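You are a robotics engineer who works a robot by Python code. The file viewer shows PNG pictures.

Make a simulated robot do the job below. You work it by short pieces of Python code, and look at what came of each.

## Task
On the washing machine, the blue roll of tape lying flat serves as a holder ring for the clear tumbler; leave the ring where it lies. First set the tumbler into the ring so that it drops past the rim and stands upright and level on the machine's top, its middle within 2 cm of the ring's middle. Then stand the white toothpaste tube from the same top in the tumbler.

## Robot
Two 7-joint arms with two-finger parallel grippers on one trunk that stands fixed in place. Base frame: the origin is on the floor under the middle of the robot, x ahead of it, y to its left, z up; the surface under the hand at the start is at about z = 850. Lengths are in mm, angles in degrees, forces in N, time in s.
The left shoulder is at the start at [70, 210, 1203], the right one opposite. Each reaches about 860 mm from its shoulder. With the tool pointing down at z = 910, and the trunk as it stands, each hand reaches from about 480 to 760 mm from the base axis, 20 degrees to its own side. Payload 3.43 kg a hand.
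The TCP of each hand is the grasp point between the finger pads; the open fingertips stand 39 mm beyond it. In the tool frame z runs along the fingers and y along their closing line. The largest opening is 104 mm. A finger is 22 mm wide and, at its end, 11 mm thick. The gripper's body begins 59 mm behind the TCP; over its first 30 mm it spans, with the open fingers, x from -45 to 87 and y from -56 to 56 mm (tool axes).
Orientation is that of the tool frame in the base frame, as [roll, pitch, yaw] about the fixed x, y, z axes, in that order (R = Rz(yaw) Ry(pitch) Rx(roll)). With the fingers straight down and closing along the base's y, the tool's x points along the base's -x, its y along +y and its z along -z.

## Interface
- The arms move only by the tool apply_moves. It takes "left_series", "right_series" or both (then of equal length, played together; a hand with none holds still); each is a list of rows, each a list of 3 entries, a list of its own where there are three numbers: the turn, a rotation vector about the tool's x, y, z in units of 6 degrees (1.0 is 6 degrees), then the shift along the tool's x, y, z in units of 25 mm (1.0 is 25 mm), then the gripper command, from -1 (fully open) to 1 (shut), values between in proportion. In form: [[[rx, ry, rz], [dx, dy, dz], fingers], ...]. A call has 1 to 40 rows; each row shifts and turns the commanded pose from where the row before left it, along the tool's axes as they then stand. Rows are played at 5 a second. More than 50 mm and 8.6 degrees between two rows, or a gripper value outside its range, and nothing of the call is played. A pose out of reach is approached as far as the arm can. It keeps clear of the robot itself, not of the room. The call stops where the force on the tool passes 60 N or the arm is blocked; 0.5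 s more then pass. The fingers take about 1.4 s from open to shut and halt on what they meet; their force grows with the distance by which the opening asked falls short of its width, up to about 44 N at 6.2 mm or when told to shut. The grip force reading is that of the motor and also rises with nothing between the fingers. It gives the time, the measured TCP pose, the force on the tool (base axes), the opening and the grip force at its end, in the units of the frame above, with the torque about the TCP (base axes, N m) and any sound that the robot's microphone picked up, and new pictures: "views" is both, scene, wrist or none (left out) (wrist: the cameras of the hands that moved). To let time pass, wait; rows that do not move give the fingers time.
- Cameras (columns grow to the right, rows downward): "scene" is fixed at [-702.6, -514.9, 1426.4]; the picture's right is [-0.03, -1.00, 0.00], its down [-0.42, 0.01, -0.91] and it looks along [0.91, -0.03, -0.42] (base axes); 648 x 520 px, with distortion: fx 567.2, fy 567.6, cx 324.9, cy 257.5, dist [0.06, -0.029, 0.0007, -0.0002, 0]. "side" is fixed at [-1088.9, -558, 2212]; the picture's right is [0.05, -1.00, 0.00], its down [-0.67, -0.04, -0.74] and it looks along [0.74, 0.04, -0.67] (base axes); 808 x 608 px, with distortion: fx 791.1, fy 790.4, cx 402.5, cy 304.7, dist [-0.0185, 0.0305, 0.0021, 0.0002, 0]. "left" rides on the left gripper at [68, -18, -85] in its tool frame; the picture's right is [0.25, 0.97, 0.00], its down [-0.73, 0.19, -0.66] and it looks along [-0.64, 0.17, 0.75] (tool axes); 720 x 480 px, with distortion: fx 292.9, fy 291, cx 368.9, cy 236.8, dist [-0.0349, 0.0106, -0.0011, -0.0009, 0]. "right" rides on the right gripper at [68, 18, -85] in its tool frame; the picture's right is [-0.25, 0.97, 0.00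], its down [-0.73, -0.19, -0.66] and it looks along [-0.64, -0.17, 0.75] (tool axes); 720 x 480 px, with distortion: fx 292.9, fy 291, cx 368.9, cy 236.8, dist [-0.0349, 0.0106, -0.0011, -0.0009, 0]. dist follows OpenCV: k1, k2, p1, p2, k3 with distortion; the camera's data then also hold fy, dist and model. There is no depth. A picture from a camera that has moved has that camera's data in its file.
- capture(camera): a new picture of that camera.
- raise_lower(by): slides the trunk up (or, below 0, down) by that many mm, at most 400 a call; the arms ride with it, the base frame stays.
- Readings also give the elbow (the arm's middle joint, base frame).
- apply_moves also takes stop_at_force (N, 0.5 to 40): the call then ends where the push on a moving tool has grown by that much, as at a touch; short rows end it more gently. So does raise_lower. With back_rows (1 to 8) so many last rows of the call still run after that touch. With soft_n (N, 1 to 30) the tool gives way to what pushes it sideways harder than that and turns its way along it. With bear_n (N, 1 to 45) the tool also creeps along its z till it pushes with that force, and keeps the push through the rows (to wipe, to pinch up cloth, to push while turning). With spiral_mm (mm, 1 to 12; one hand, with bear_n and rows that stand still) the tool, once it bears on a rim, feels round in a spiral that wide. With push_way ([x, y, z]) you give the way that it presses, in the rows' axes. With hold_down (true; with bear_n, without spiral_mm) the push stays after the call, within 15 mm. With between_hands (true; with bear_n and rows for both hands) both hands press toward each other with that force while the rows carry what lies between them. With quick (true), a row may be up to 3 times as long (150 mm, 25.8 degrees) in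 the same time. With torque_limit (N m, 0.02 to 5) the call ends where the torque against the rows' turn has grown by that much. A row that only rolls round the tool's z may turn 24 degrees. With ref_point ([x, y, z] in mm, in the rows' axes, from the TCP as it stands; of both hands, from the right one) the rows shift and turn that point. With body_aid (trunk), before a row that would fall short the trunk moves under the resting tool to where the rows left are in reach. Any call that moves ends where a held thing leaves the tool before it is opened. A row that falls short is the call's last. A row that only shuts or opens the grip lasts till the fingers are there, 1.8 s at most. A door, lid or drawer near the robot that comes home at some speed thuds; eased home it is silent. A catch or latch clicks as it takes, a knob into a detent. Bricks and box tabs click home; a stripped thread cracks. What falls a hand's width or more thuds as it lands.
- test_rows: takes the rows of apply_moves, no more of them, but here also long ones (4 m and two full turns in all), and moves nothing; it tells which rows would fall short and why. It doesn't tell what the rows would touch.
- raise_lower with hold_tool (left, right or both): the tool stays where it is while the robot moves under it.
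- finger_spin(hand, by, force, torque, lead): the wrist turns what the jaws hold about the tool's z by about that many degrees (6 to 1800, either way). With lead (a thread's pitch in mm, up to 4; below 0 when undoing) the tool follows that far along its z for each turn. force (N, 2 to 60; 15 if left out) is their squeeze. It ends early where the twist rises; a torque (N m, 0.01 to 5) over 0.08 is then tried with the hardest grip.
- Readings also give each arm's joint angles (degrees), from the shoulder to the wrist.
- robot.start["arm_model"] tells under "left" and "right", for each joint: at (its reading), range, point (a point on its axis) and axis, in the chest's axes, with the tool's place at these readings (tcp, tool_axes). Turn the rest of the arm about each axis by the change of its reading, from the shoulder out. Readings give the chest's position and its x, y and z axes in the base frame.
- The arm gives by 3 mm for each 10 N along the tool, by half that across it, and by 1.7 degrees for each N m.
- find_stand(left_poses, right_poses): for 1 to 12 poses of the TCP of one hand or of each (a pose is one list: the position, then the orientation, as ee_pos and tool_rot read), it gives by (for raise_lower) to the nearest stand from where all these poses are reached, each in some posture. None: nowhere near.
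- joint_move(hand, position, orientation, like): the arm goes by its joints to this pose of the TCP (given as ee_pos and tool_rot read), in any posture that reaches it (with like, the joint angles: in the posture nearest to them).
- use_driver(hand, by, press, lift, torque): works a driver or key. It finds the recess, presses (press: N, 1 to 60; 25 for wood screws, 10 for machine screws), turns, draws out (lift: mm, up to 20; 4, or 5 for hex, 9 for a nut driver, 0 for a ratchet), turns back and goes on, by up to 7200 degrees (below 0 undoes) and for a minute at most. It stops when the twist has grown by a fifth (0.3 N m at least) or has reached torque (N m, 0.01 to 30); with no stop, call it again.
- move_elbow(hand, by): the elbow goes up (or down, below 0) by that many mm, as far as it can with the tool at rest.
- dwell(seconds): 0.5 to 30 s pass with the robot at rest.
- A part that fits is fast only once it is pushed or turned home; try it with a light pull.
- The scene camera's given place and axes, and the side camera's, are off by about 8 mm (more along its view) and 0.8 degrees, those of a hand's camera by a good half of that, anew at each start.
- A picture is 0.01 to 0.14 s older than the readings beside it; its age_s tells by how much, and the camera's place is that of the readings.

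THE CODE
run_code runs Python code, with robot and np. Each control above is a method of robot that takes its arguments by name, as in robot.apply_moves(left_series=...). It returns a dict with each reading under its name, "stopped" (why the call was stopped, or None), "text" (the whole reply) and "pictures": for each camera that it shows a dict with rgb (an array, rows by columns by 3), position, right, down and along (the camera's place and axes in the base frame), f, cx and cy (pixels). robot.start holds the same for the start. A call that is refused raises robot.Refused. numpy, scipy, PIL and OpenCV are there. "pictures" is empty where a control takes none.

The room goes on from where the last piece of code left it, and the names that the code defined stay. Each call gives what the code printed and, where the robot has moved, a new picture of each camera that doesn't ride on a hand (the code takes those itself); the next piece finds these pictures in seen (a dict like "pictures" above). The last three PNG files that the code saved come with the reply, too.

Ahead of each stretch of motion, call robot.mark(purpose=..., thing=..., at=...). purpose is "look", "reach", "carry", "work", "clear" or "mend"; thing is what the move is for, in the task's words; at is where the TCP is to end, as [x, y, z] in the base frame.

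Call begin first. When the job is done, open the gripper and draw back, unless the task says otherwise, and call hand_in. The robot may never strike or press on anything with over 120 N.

Request:
begin()

```text
The code runs in /workdir/runs/start0.
clock: 0.0
left_ee_pos: [513.7, -32.0, 1263.1]
left_tool_rot: [179.9, -0.1, -179.9]
left_ft_force: [-0.2, 0.1, -0.3]
left_moment: [0.03, -0.03, 0.01]
left_gripper_width: 104.1
left_gripper_force: 0.1
left_joint angles: [151.9, -12.9, -146.3, 70.7, -26.8, 77.6, -170.9]
left_elbow: [253.6, 115.4, 1490.1]
right_ee_pos: [380.8, -499.0, 1225.2]
right_tool_rot: [-180.0, -0.2, 180.0]
right_ft_force: [-1.0, 0.0, -0.4]
right_moment: [0.01, 0.0, 0.01]
right_gripper_width: 104.0
right_gripper_force: 0.2
right_joint angles: [-8.1, 143.2, 0.8, 90.4, -76.7, 52.3, 101.5]
right_elbow: [141.2, -421.6, 1480.7]
trunk travel left (down, up): [-697.0, 243.0]
chest position: [3.6, -2.8, 1203.3]
chest axes: [[1.0, 0.0, -0.0031], [0.0, 1.0, 0.0022], [0.0031, -0.0022, 1.0]]
at 0 s; pictures: scene, side
```

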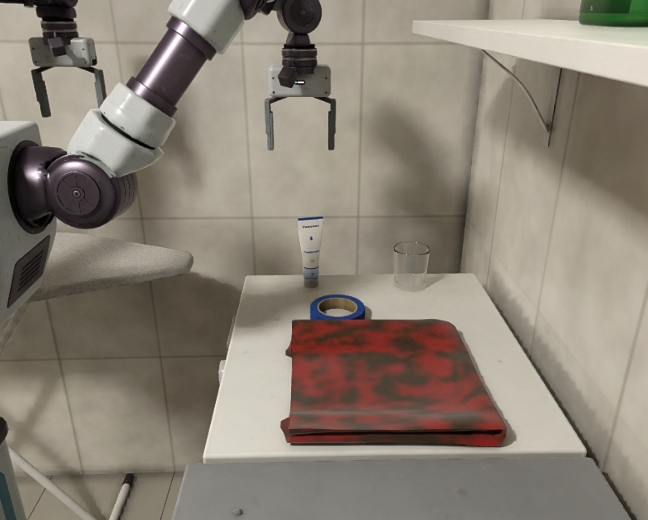

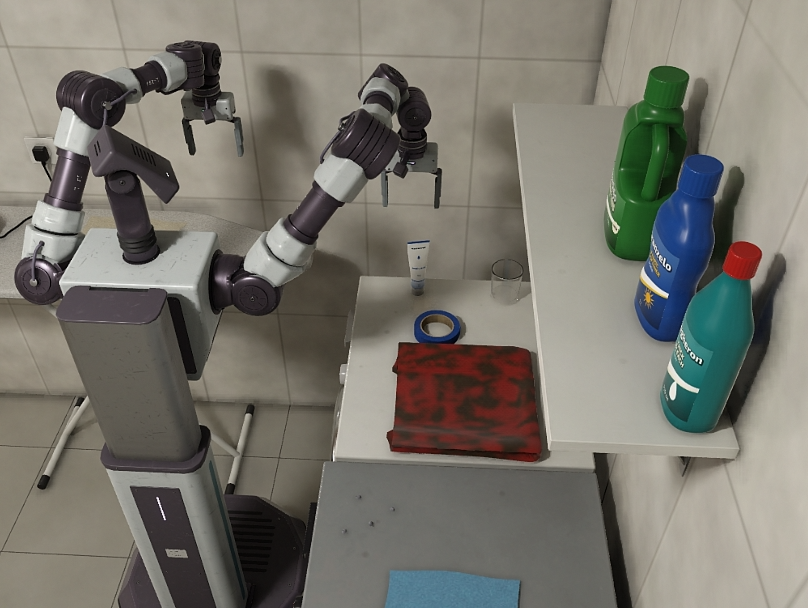

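```python
import cv2, json
from PIL import Image
print(robot.start.keys())
P={}
for c in ['scene','side','left','right']:
    r=robot.capture(camera=c)
    p=r['pictures'][c]; P[c]=p
    print(c,{k:v for k,v in p.items() if k!='rgb'})
def crop(p,box,s,name):
    im=Image.fromarray(p['rgb']).crop(box)
    im=im.resize((im.width*s,im.height*s),Image.BICUBIC); im.save(name)
crop(P['scene'],(280,200,460,340),6,'a.png')
crop(P['side'],(380,225,560,365),6,'b.png')
crop(P['right'],(0,0,720,480),2,'c.png')
print(robot.start['arm_model'])
```

```text
dict_keys(['stopped', 'text', 'clock', 'left_ee_pos', 'left_tool_rot', 'left_ft_force', 'left_moment', 'left_gripper_width', 'left_gripper_force', 'left_joint angles', 'left_elbow', 'right_ee_pos', 'right_tool_rot', 'right_ft_force', 'right_moment', 'right_gripper_width', 'right_gripper_force', 'right_joint angles', 'right_elbow', 'trunk travel left (down, up)', 'chest position', 'chest axes', 'pictures', 'arm_model'])
scene {'position': array([-702.6, -514.9, 1426.4]), 'right': array([-0.0275, -0.9996,  0.    ]), 'down': array([-0.4151,  0.0114, -0.9097]), 'along': array([ 0.9094, -0.025 , -0.4152]), 'f': 567.2, 'cx': 324.9, 'cy': 257.5, 'fy': 567.6, 'dist': array([ 0.06  , -0.029 ,  0.0007, -0.0002,  0.    ]), 'model': 'radial', 'age_s': 0.027}
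side {'position': array([-1088.9,  -558. ,  2212. ]), 'right': array([ 0.053 , -0.9986,  0.    ]), 'down': array([-0.6663, -0.0354, -0.7448]), 'along': array([ 0.7438,  0.0395, -0.6672]), 'f': 791.1, 'cx': 402.5, 'cy': 304.7, 'fy': 790.4, 'dist': array([-0.0185,  0.0305,  0.0021,  0.0002,  0.    ]), 'model': 'radial', 'age_s': 0.042}
left {'position': array([ 446.4,  -51. , 1348.7]), 'right': array([-2.536e-01,  9.673e-01,  7.000e-04]), 'down': array([0.7308, 0.1912, 0.6552]), 'along': array([ 0.6338,  0.1666, -0.7554]), 'f': 292.9, 'cx': 368.9, 'cy': 236.8, 'fy': 291.0, 'dist': array([-0.0349,  0.0106, -0.0011, -0.0009,  0.    ]), 'model': 'radial', 'age_s': 0.013}
right {'position': array([ 313.2, -480.6, 1310. ]), 'right': array([2.539e-01, 9.672e-01, 5.000e-04]), 'down': array([ 0.7291, -0.1917,  0.6571]), 'along': array([ 0.6356, -0.1665, -0.7539]), 'f': 292.9, 'cx': 368.9, 'cy': 236.8, 'fy': 291.0, 'dist': array([-0.0349,  0.0106, -0.0011, -0.0009,  0.    ]), 'model': 'radial', 'age_s': 0.043}
{'left': {'at': [151.91, -12.92, -146.33, 70.73, -26.84, 77.6, -170.88], 'range': [[-66.0, 170.0], [-23.0, 147.0], [-147.0, 147.0], [2.0, 144.0], [-84.0, 84.0], [-115.0, 115.0], [-172.0, 172.0]], 'point': [[66.2, 141.5, 0.1], [66.2, 212.2, 0.0], [114.8, 188.5, 91.8], [248.8, 117.0, 290.9], [431.4, -14.3, 279.1], [504.5, -26.1, 263.3], [504.7, -26.2, 208.3]], 'axis': [[0.0, -1.0, 0.0022], [-0.8837, 0.001, 0.4681], [-0.4563, 0.2218, -0.8618], [0.577, 0.811, -0.0968], [-0.2072, 0.0307, -0.9778], [0.1581, 0.9874, -0.0025], [-0.005, 0.0033, 1.0]], 'slides': [False, False, False, False, False, False, False], 'tcp': [505.5, -26.7, 63.8], 'tool_axes': [[-1.0, -0.0004, -0.005], [-0.0004, 1.0, -0.0033], [0.005, -0.0033, -1.0]]}, 'right': {'at': [-8.06, 143.21, 0.75, 90.44, -76.72, 52.26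, 101.5], 'range': [[-66.0, 170.0], [-23.0, 147.0], [-147.0, 147.0], [2.0, 144.0], [-84.0, 84.0], [-115.0, 115.0], [-172.0, 172.0]], 'point': [[66.2, -136.2, 0.8], [66.2, -206.9, 0.9], [77.9, -270.5, 85.6], [135.3, -418.6, 279.2], [359.9, -433.4, 273.0], [372.0, -492.3, 226.9], [372.3, -492.5, 171.9]], 'axis': [[0.0, -1.0, 0.0022], [-0.9906, 0.0003, 0.1371], [0.1098, -0.5971, 0.7946], [0.0691, 0.8021, 0.5932], [0.1173, -0.597, 0.7936], [0.9801, 0.1986, 0.0046], [0.0054, -0.0035, -1.0]], 'slides': [False, False, False, False, False, False, False], 'tcp': [373.1, -493.0, 27.5], 'tool_axes': [[-1.0, 0.0007, -0.0054], [0.0007, 1.0, -0.0035], [0.0054, -0.0035, -1.0]]}}
at 0 s; pictures: a.png, b.png, c.png
```

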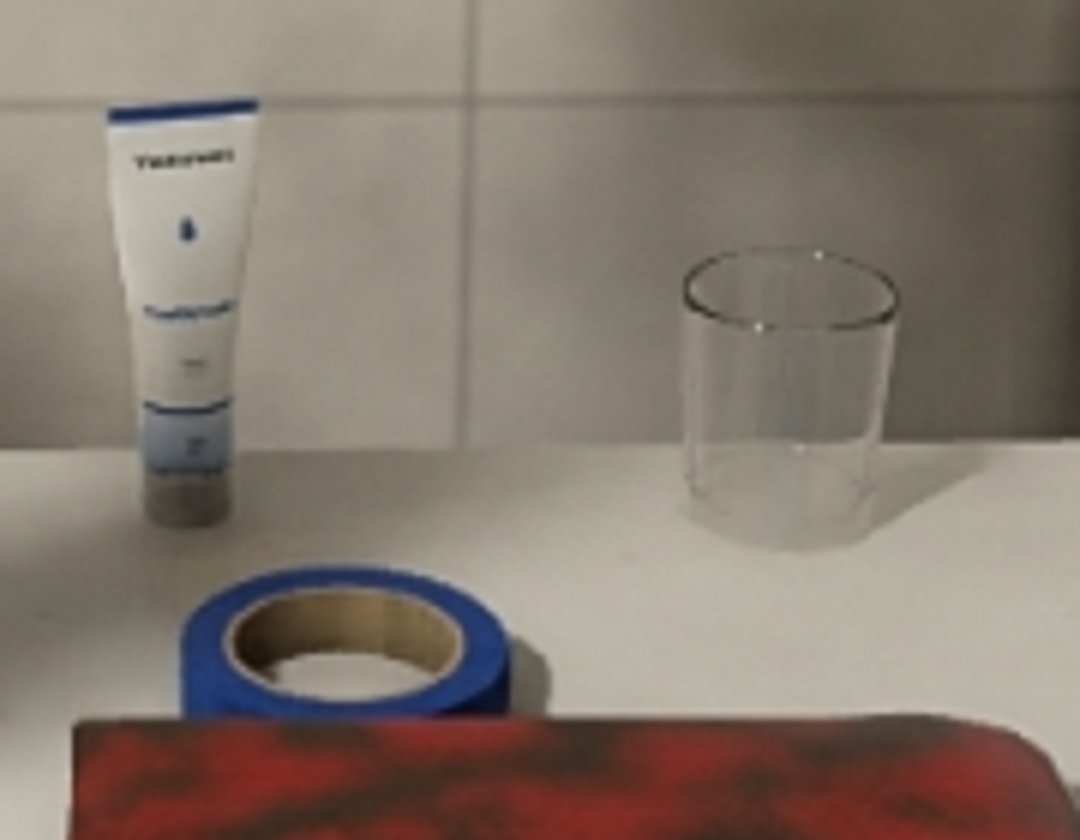

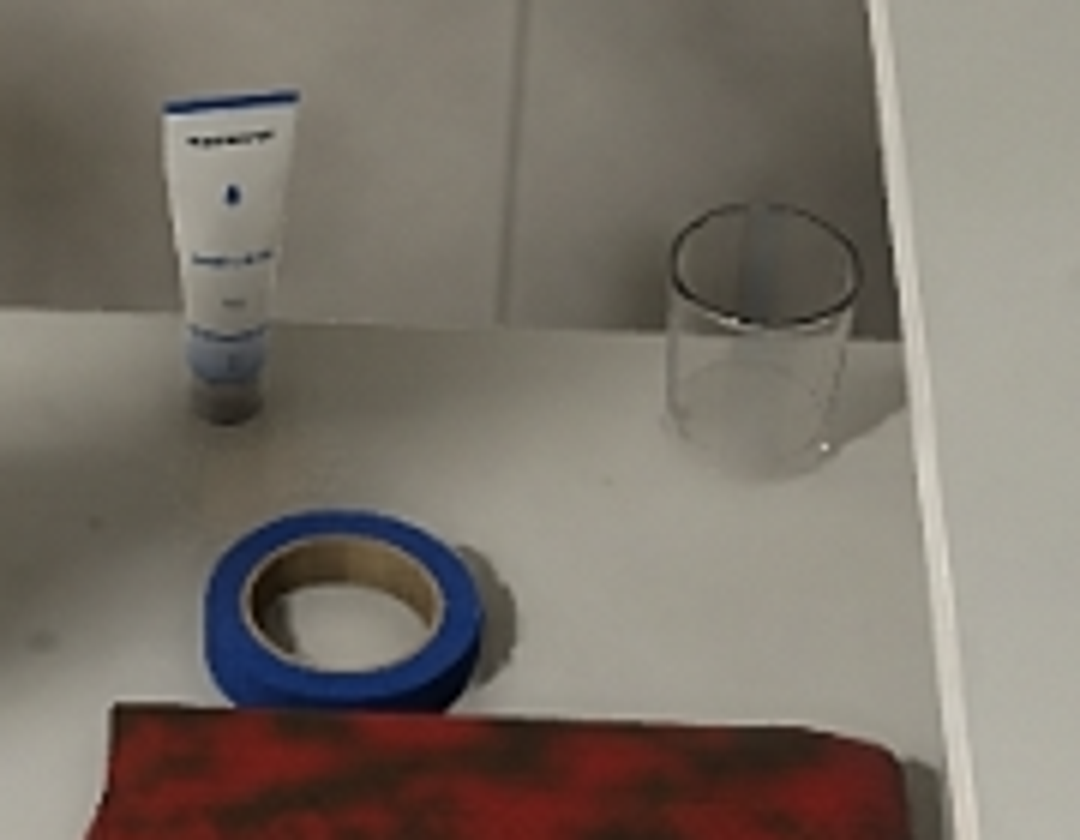

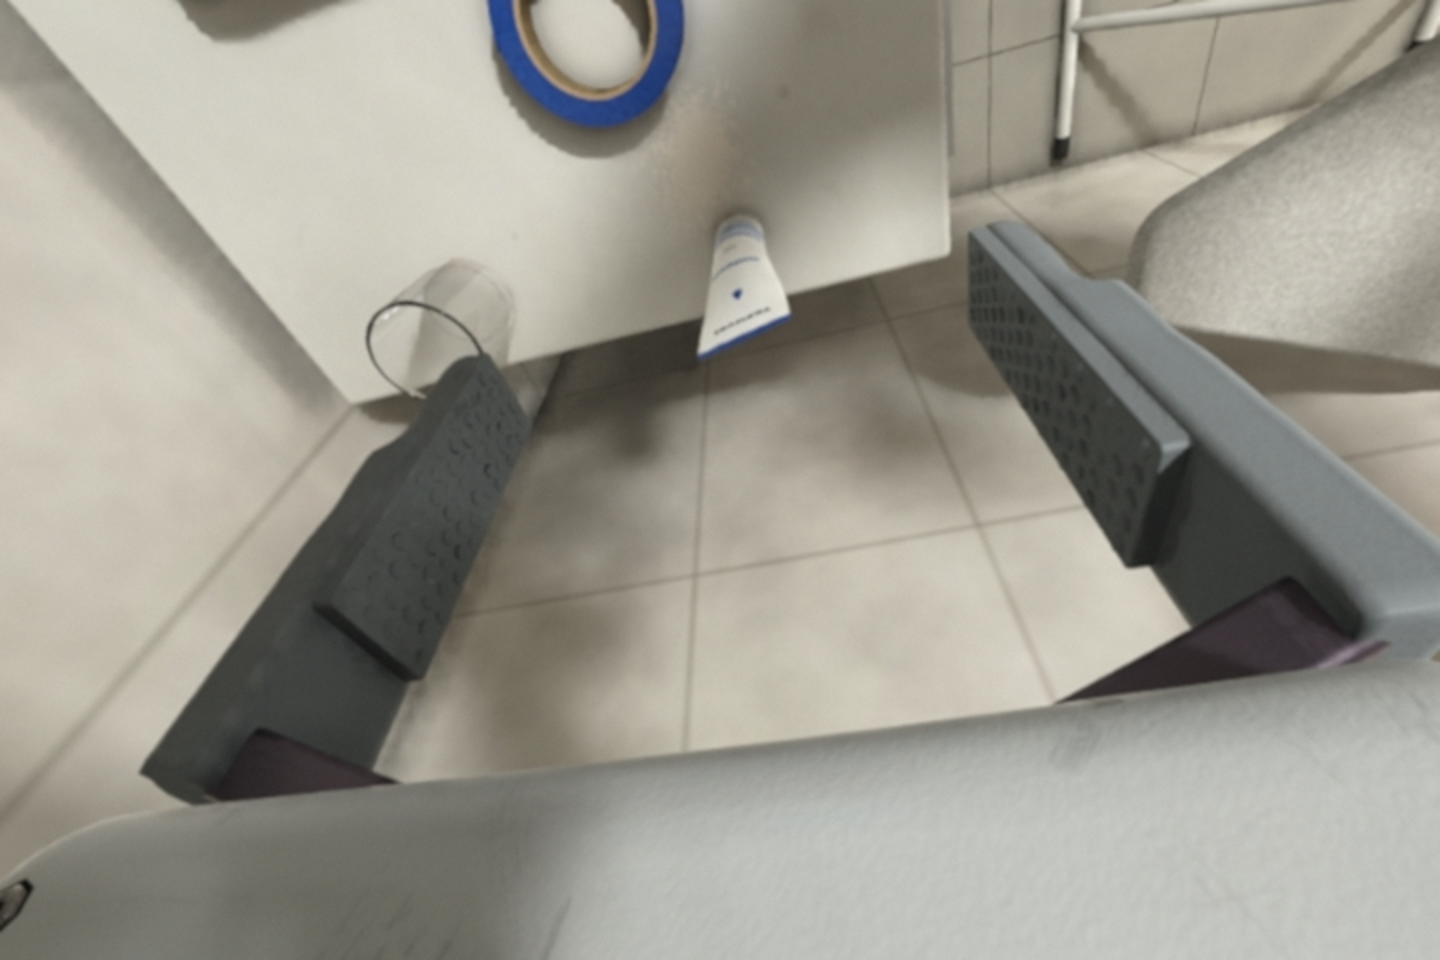

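```python
from scipy.optimize import least_squares
from scipy.spatial.transform import Rotation as Rot
def K(p): return np.array([[p['f'],0,p['cx']],[0,p['fy'],p['cy']],[0,0,1.]])
def Rm(p): return np.array([p['right'],p['down'],p['along']])
def ray(p,u,v):
    n=cv2.undistortPoints(np.array([[[u,v]]],float),K(p),np.array(p['dist']))[0,0]
    d=Rm(p).T@np.array([n[0],n[1],1]); return np.array(p['position'],float),d/np.linalg.norm(d)
def proj(p,X):
    X=np.atleast_2d(np.array(X,float)); c=(X-p['position'])@Rm(p).T
    return cv2.projectPoints(c,np.zeros(3),np.zeros(3),K(p),np.array(p['dist']))[0][:,0]
def onz(p,u,v,z):
    o,d=ray(p,u,v); return o+d*(z-o[2])/d[2]
def tri(obs):
    A=np.zeros((3,3));b=np.zeros(3);L=[]
    for p,u,v in obs:
        o,d=ray(p,u,v);M=np.eye(3)-np.outer(d,d);A+=M;b+=M@o;L.append((M,o))
    X=np.linalg.solve(A,b); return X.round(1),[round(np.linalg.norm(M@(X-o)),1) for M,o in L]
S=lambda u,v:(P['scene'],280+u/6-.5,200+v/6-.5)
D=lambda u,v:(P['side'],380+u/6-.5,225+v/6-.5)
W=lambda u,v:(P['right'],u/2-.5,v/2-.5)
print('crimp L',tri([S(108,108),D(164,103),W(790,318)]))
print('crimp R',tri([S(258,99),D(299,91),W(699,361)]))
print('rim',tri([S(792,289),D(765,265),W(425,352)]))
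print('ring',tri([S(345,644),D(344,604),W(587,10)]))
for z in (850,):
    print('tube base',onz(*S(187,512),z),onz(*D(226,402),z),onz(*W(738,230),z))
    print('glass base',onz(*S(780,510),z),onz(*D(752,420),z),onz(*W(470,300),z))
print('corner L',tri([(P['scene'],245,275.5),(P['side'],360,277),W(948,254)]))
print('corner R',tri([(P['scene'],473,273),W(352,403)]))
crop(P['left'],(0,0,720,480),2,'a.png')
crop(P['right'],(160,0,420,220),5,'b.png')
```

```text
crimp L (array([ 475.3, -487.6,  998.4]), [np.float64(11.2), np.float64(17.0), np.float64(7.6)])
crimp R (array([ 488.7, -544.5,  997.2]), [np.float64(12.2), np.float64(16.8), np.float64(8.3)])
rim (array([ 460.1, -743.1,  935.7]), [np.float64(17.1), np.float64(16.6), np.float64(8.6)])
ring (array([ 309.9, -568.4,  870.6]), [np.float64(15.3), np.float64(17.5), np.float64(5.2)])
tube base [ 415.18521838 -514.11406724  850.        ] [ 483.51201878 -513.11778724  850.        ] [ 459.27149003 -519.28982072  850.        ]
glass base [ 410.97381337 -732.86429125  850.        ] [ 483.79963961 -742.86878669  850.        ] [ 457.05464414 -748.96060904  850.        ]
corner L (array([ 535.1, -356.5,  828.3]), [np.float64(11.1), np.float64(16.5), np.float64(6.3)])
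corner R (array([ 522.4, -914.7,  831.6]), [np.float64(12.9), np.float64(12.9)])
at 0 s; pictures: a.png, b.png
```

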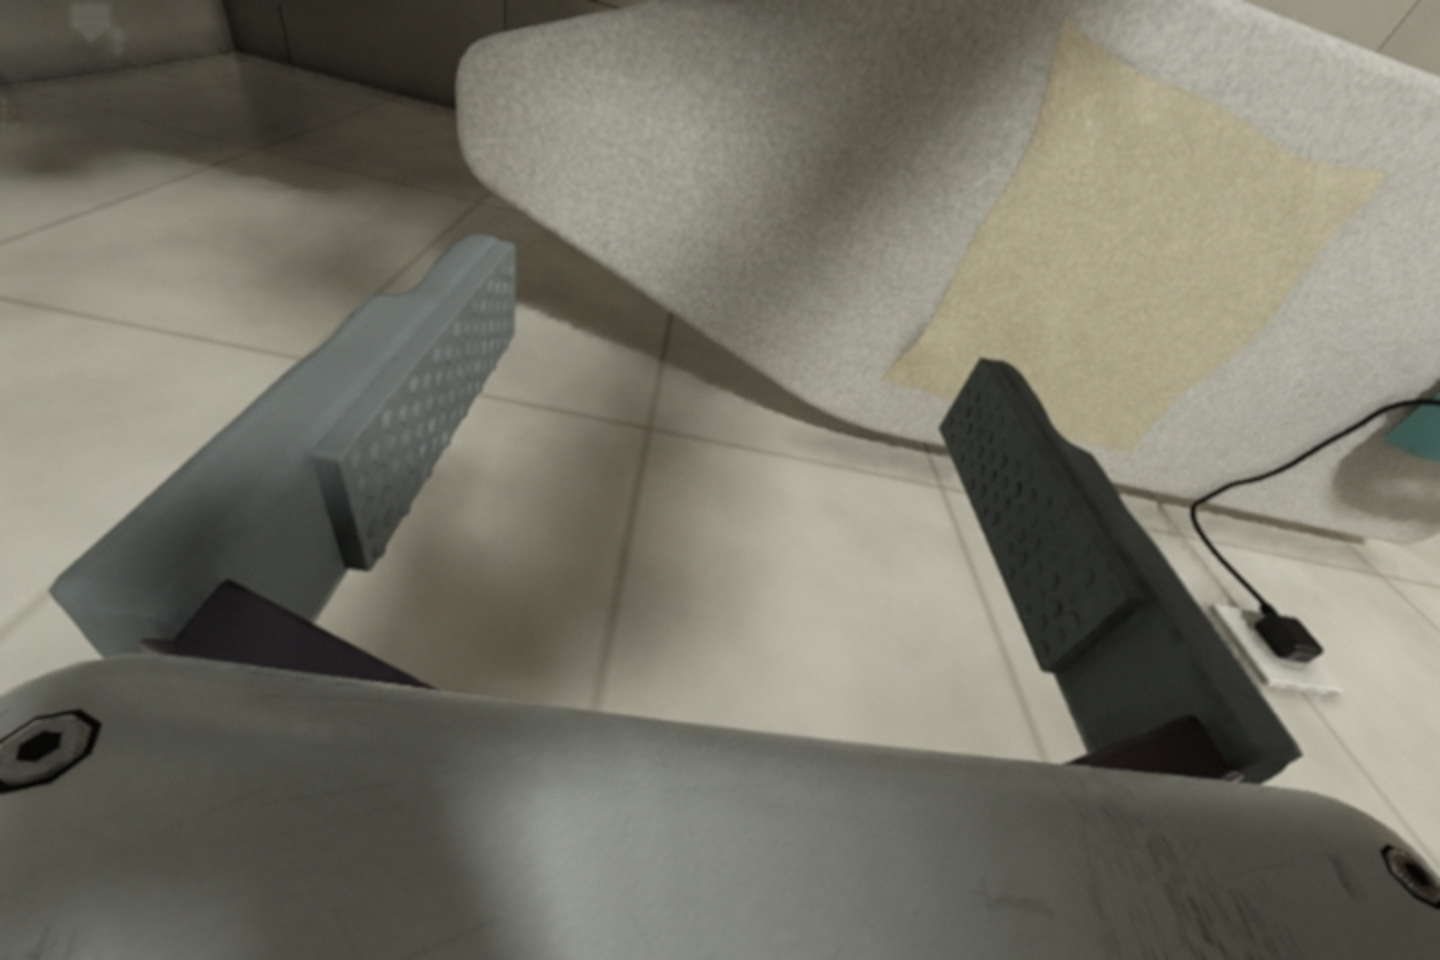

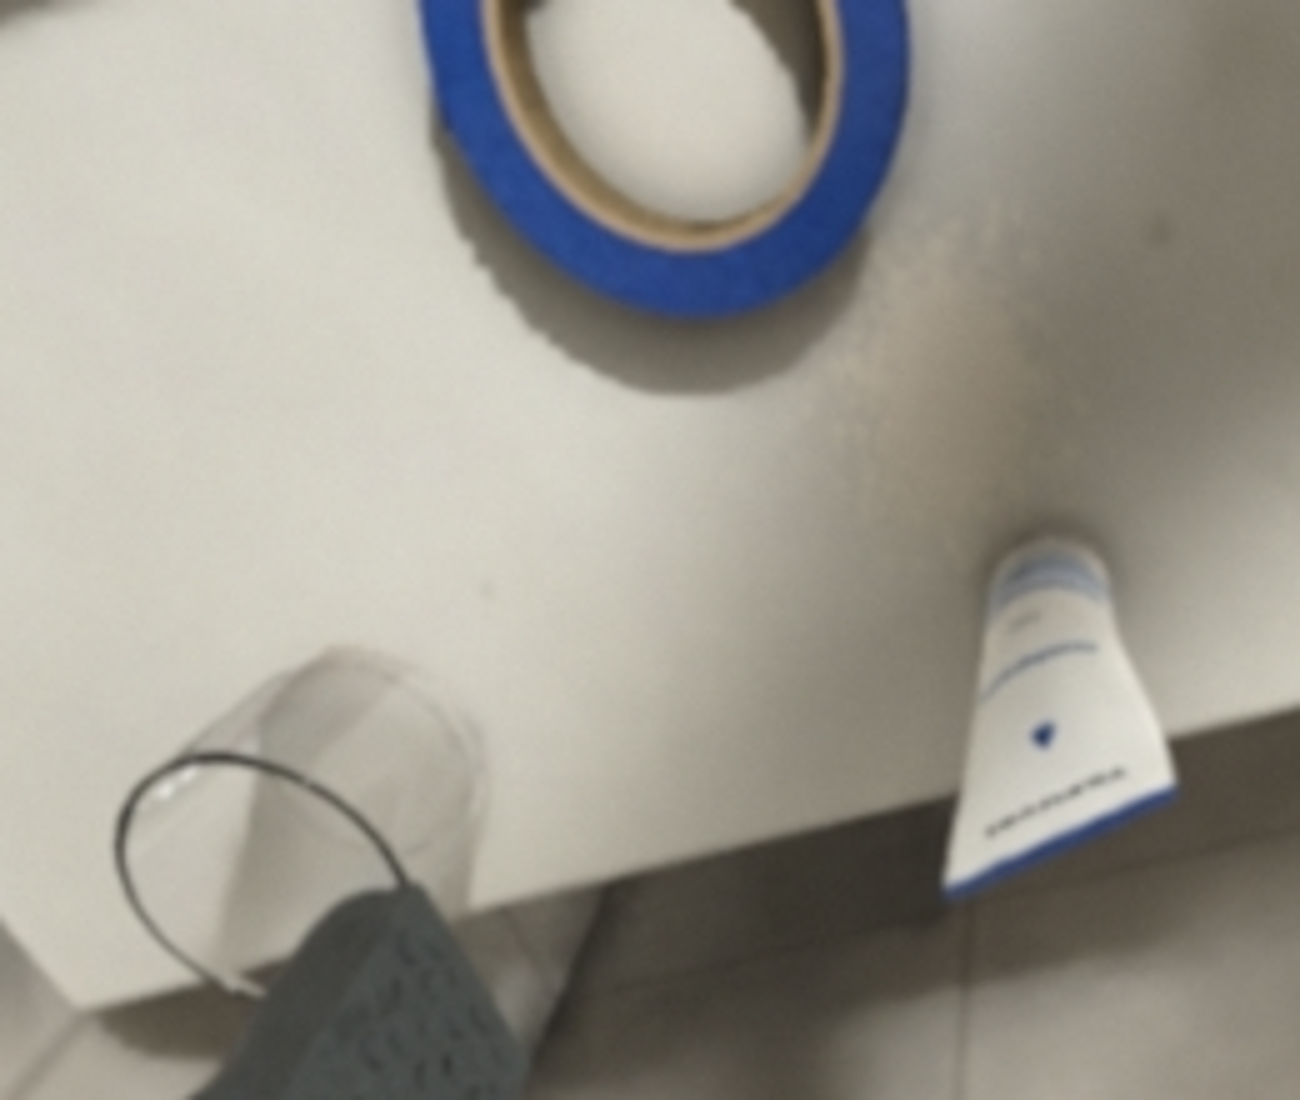

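```python
def multi(items,s,name):
    ims=[Image.fromarray(p['rgb']).crop(b) for p,b in items]
    ims=[i.resize((i.width*s,i.height*s),Image.BICUBIC) for i in ims]
    o=Image.new('RGB',(sum(i.width for i in ims),max(i.height for i in ims)));x=0
    for i in ims:o.paste(i,(x,0));x+=i.width
    o.save(name)
def avg(c,n=6):
    L=[robot.capture(camera=c)['pictures'][c] for i in range(n)]
    p=dict(L[0]);p['rgb']=np.mean([l['rgb'] for l in L],0).round().astype(np.uint8);return p
for c in P: P[c]=avg(c)
multi([(P['scene'],(20,30,120,130)),(P['scene'],(250,60,350,160))],8,'a.png')
multi([(P['side'],(165,75,265,175)),(P['side'],(360,125,460,225))],8,'b.png')
```

```text
at 0 s; pictures: a.png, b.png
```

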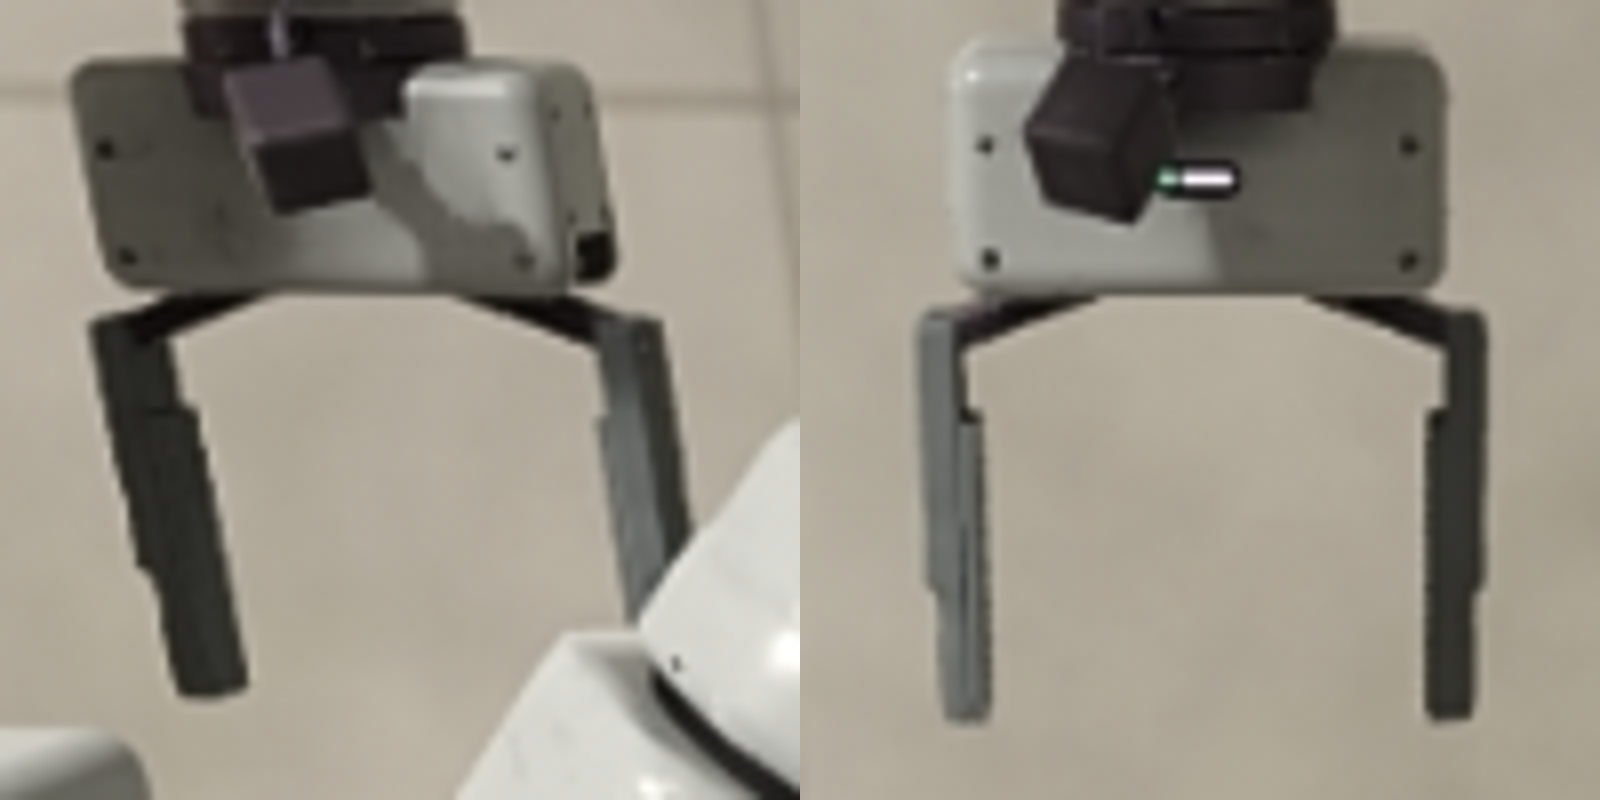

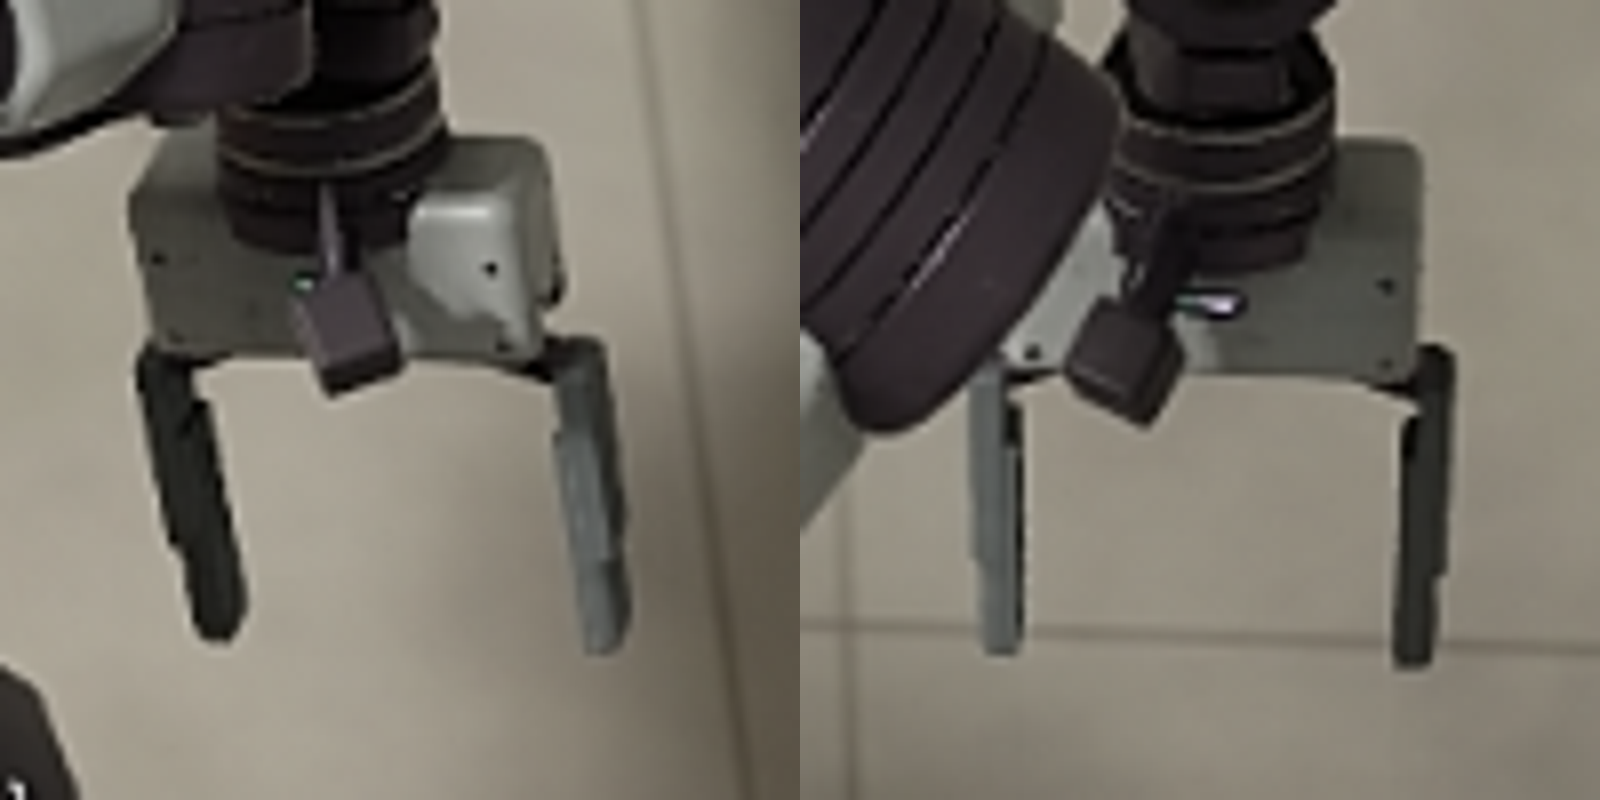

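```python
def Rt(rpy): return Rot.from_euler('xyz',rpy,degrees=True).as_matrix()
st=robot.start
def tp(r,h,v): return np.array(r[h+'_ee_pos'])+Rt(r[h+'_tool_rot'])@np.array(v,float)
for sy in (1,-1):
  for sx in (1,-1):
    print(sx,sy,(proj(P['right'],tp(st,'right',[11*sx,52*sy,39]))+.5)*2,(proj(P['right'],tp(st,'right',[11*sx,52*sy,-30]))+.5)*2)
known=[('scene',tp(st,'left',[10,57.5,39]),20+200/8-.5,30+698/8-.5),
('scene',tp(st,'right',[10,57.5,39]),250+166/8-.5,60+722/8-.5),
('scene',tp(st,'right',[10,-57.5,39]),250+650/8-.5,60+721/8-.5),
('side',tp(st,'left',[10,57.5,39]),165+213/8-.5,75+641/8-.5),
('side',tp(st,'left',[10,-57.5,39]),165+600/8-.5,75+656/8-.5),
('side',tp(st,'right',[10,57.5,39]),360+201/8-.5,125+656/8-.5),
('side',tp(st,'right',[10,-57.5,39]),360+612/8-.5,125+668/8-.5)]
for c,X,u,v in known: print(c,proj(P[c],X)[0]-[u,v])
multi([(P['right'],(140,160,290,360)),(P['right'],(470,100,620,300))],5,'a.png')
crop(P['scene'],(290,205,440,330),9,'b.png')
crop(P['side'],(395,230,535,355),9,'c.png')
```

```text
1 1 [[958.34636291 256.96407419]] [[1115.91865387  465.67460377]]
-1 1 [[960.07218893 345.90486099]] [[1091.8622737   574.09546116]]
1 -1 [[516.07370994 364.91073358]] [[389.37977473 596.10842743]]
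-1 -1 [[556.90870223 434.56677045]] [[467.92363096 669.07529923]]
scene [ -2.63971217 -12.52115376]
scene [  0.14738681 -12.12575715]
scene [  0.51690792 -12.31177337]
side [0.71035745 4.10320903]
side [0.44728273 3.51505096]
side [0.51413065 3.58945902]
side [0.38039303 3.66273453]
at 0 s; pictures: a.png, b.png, c.png
```

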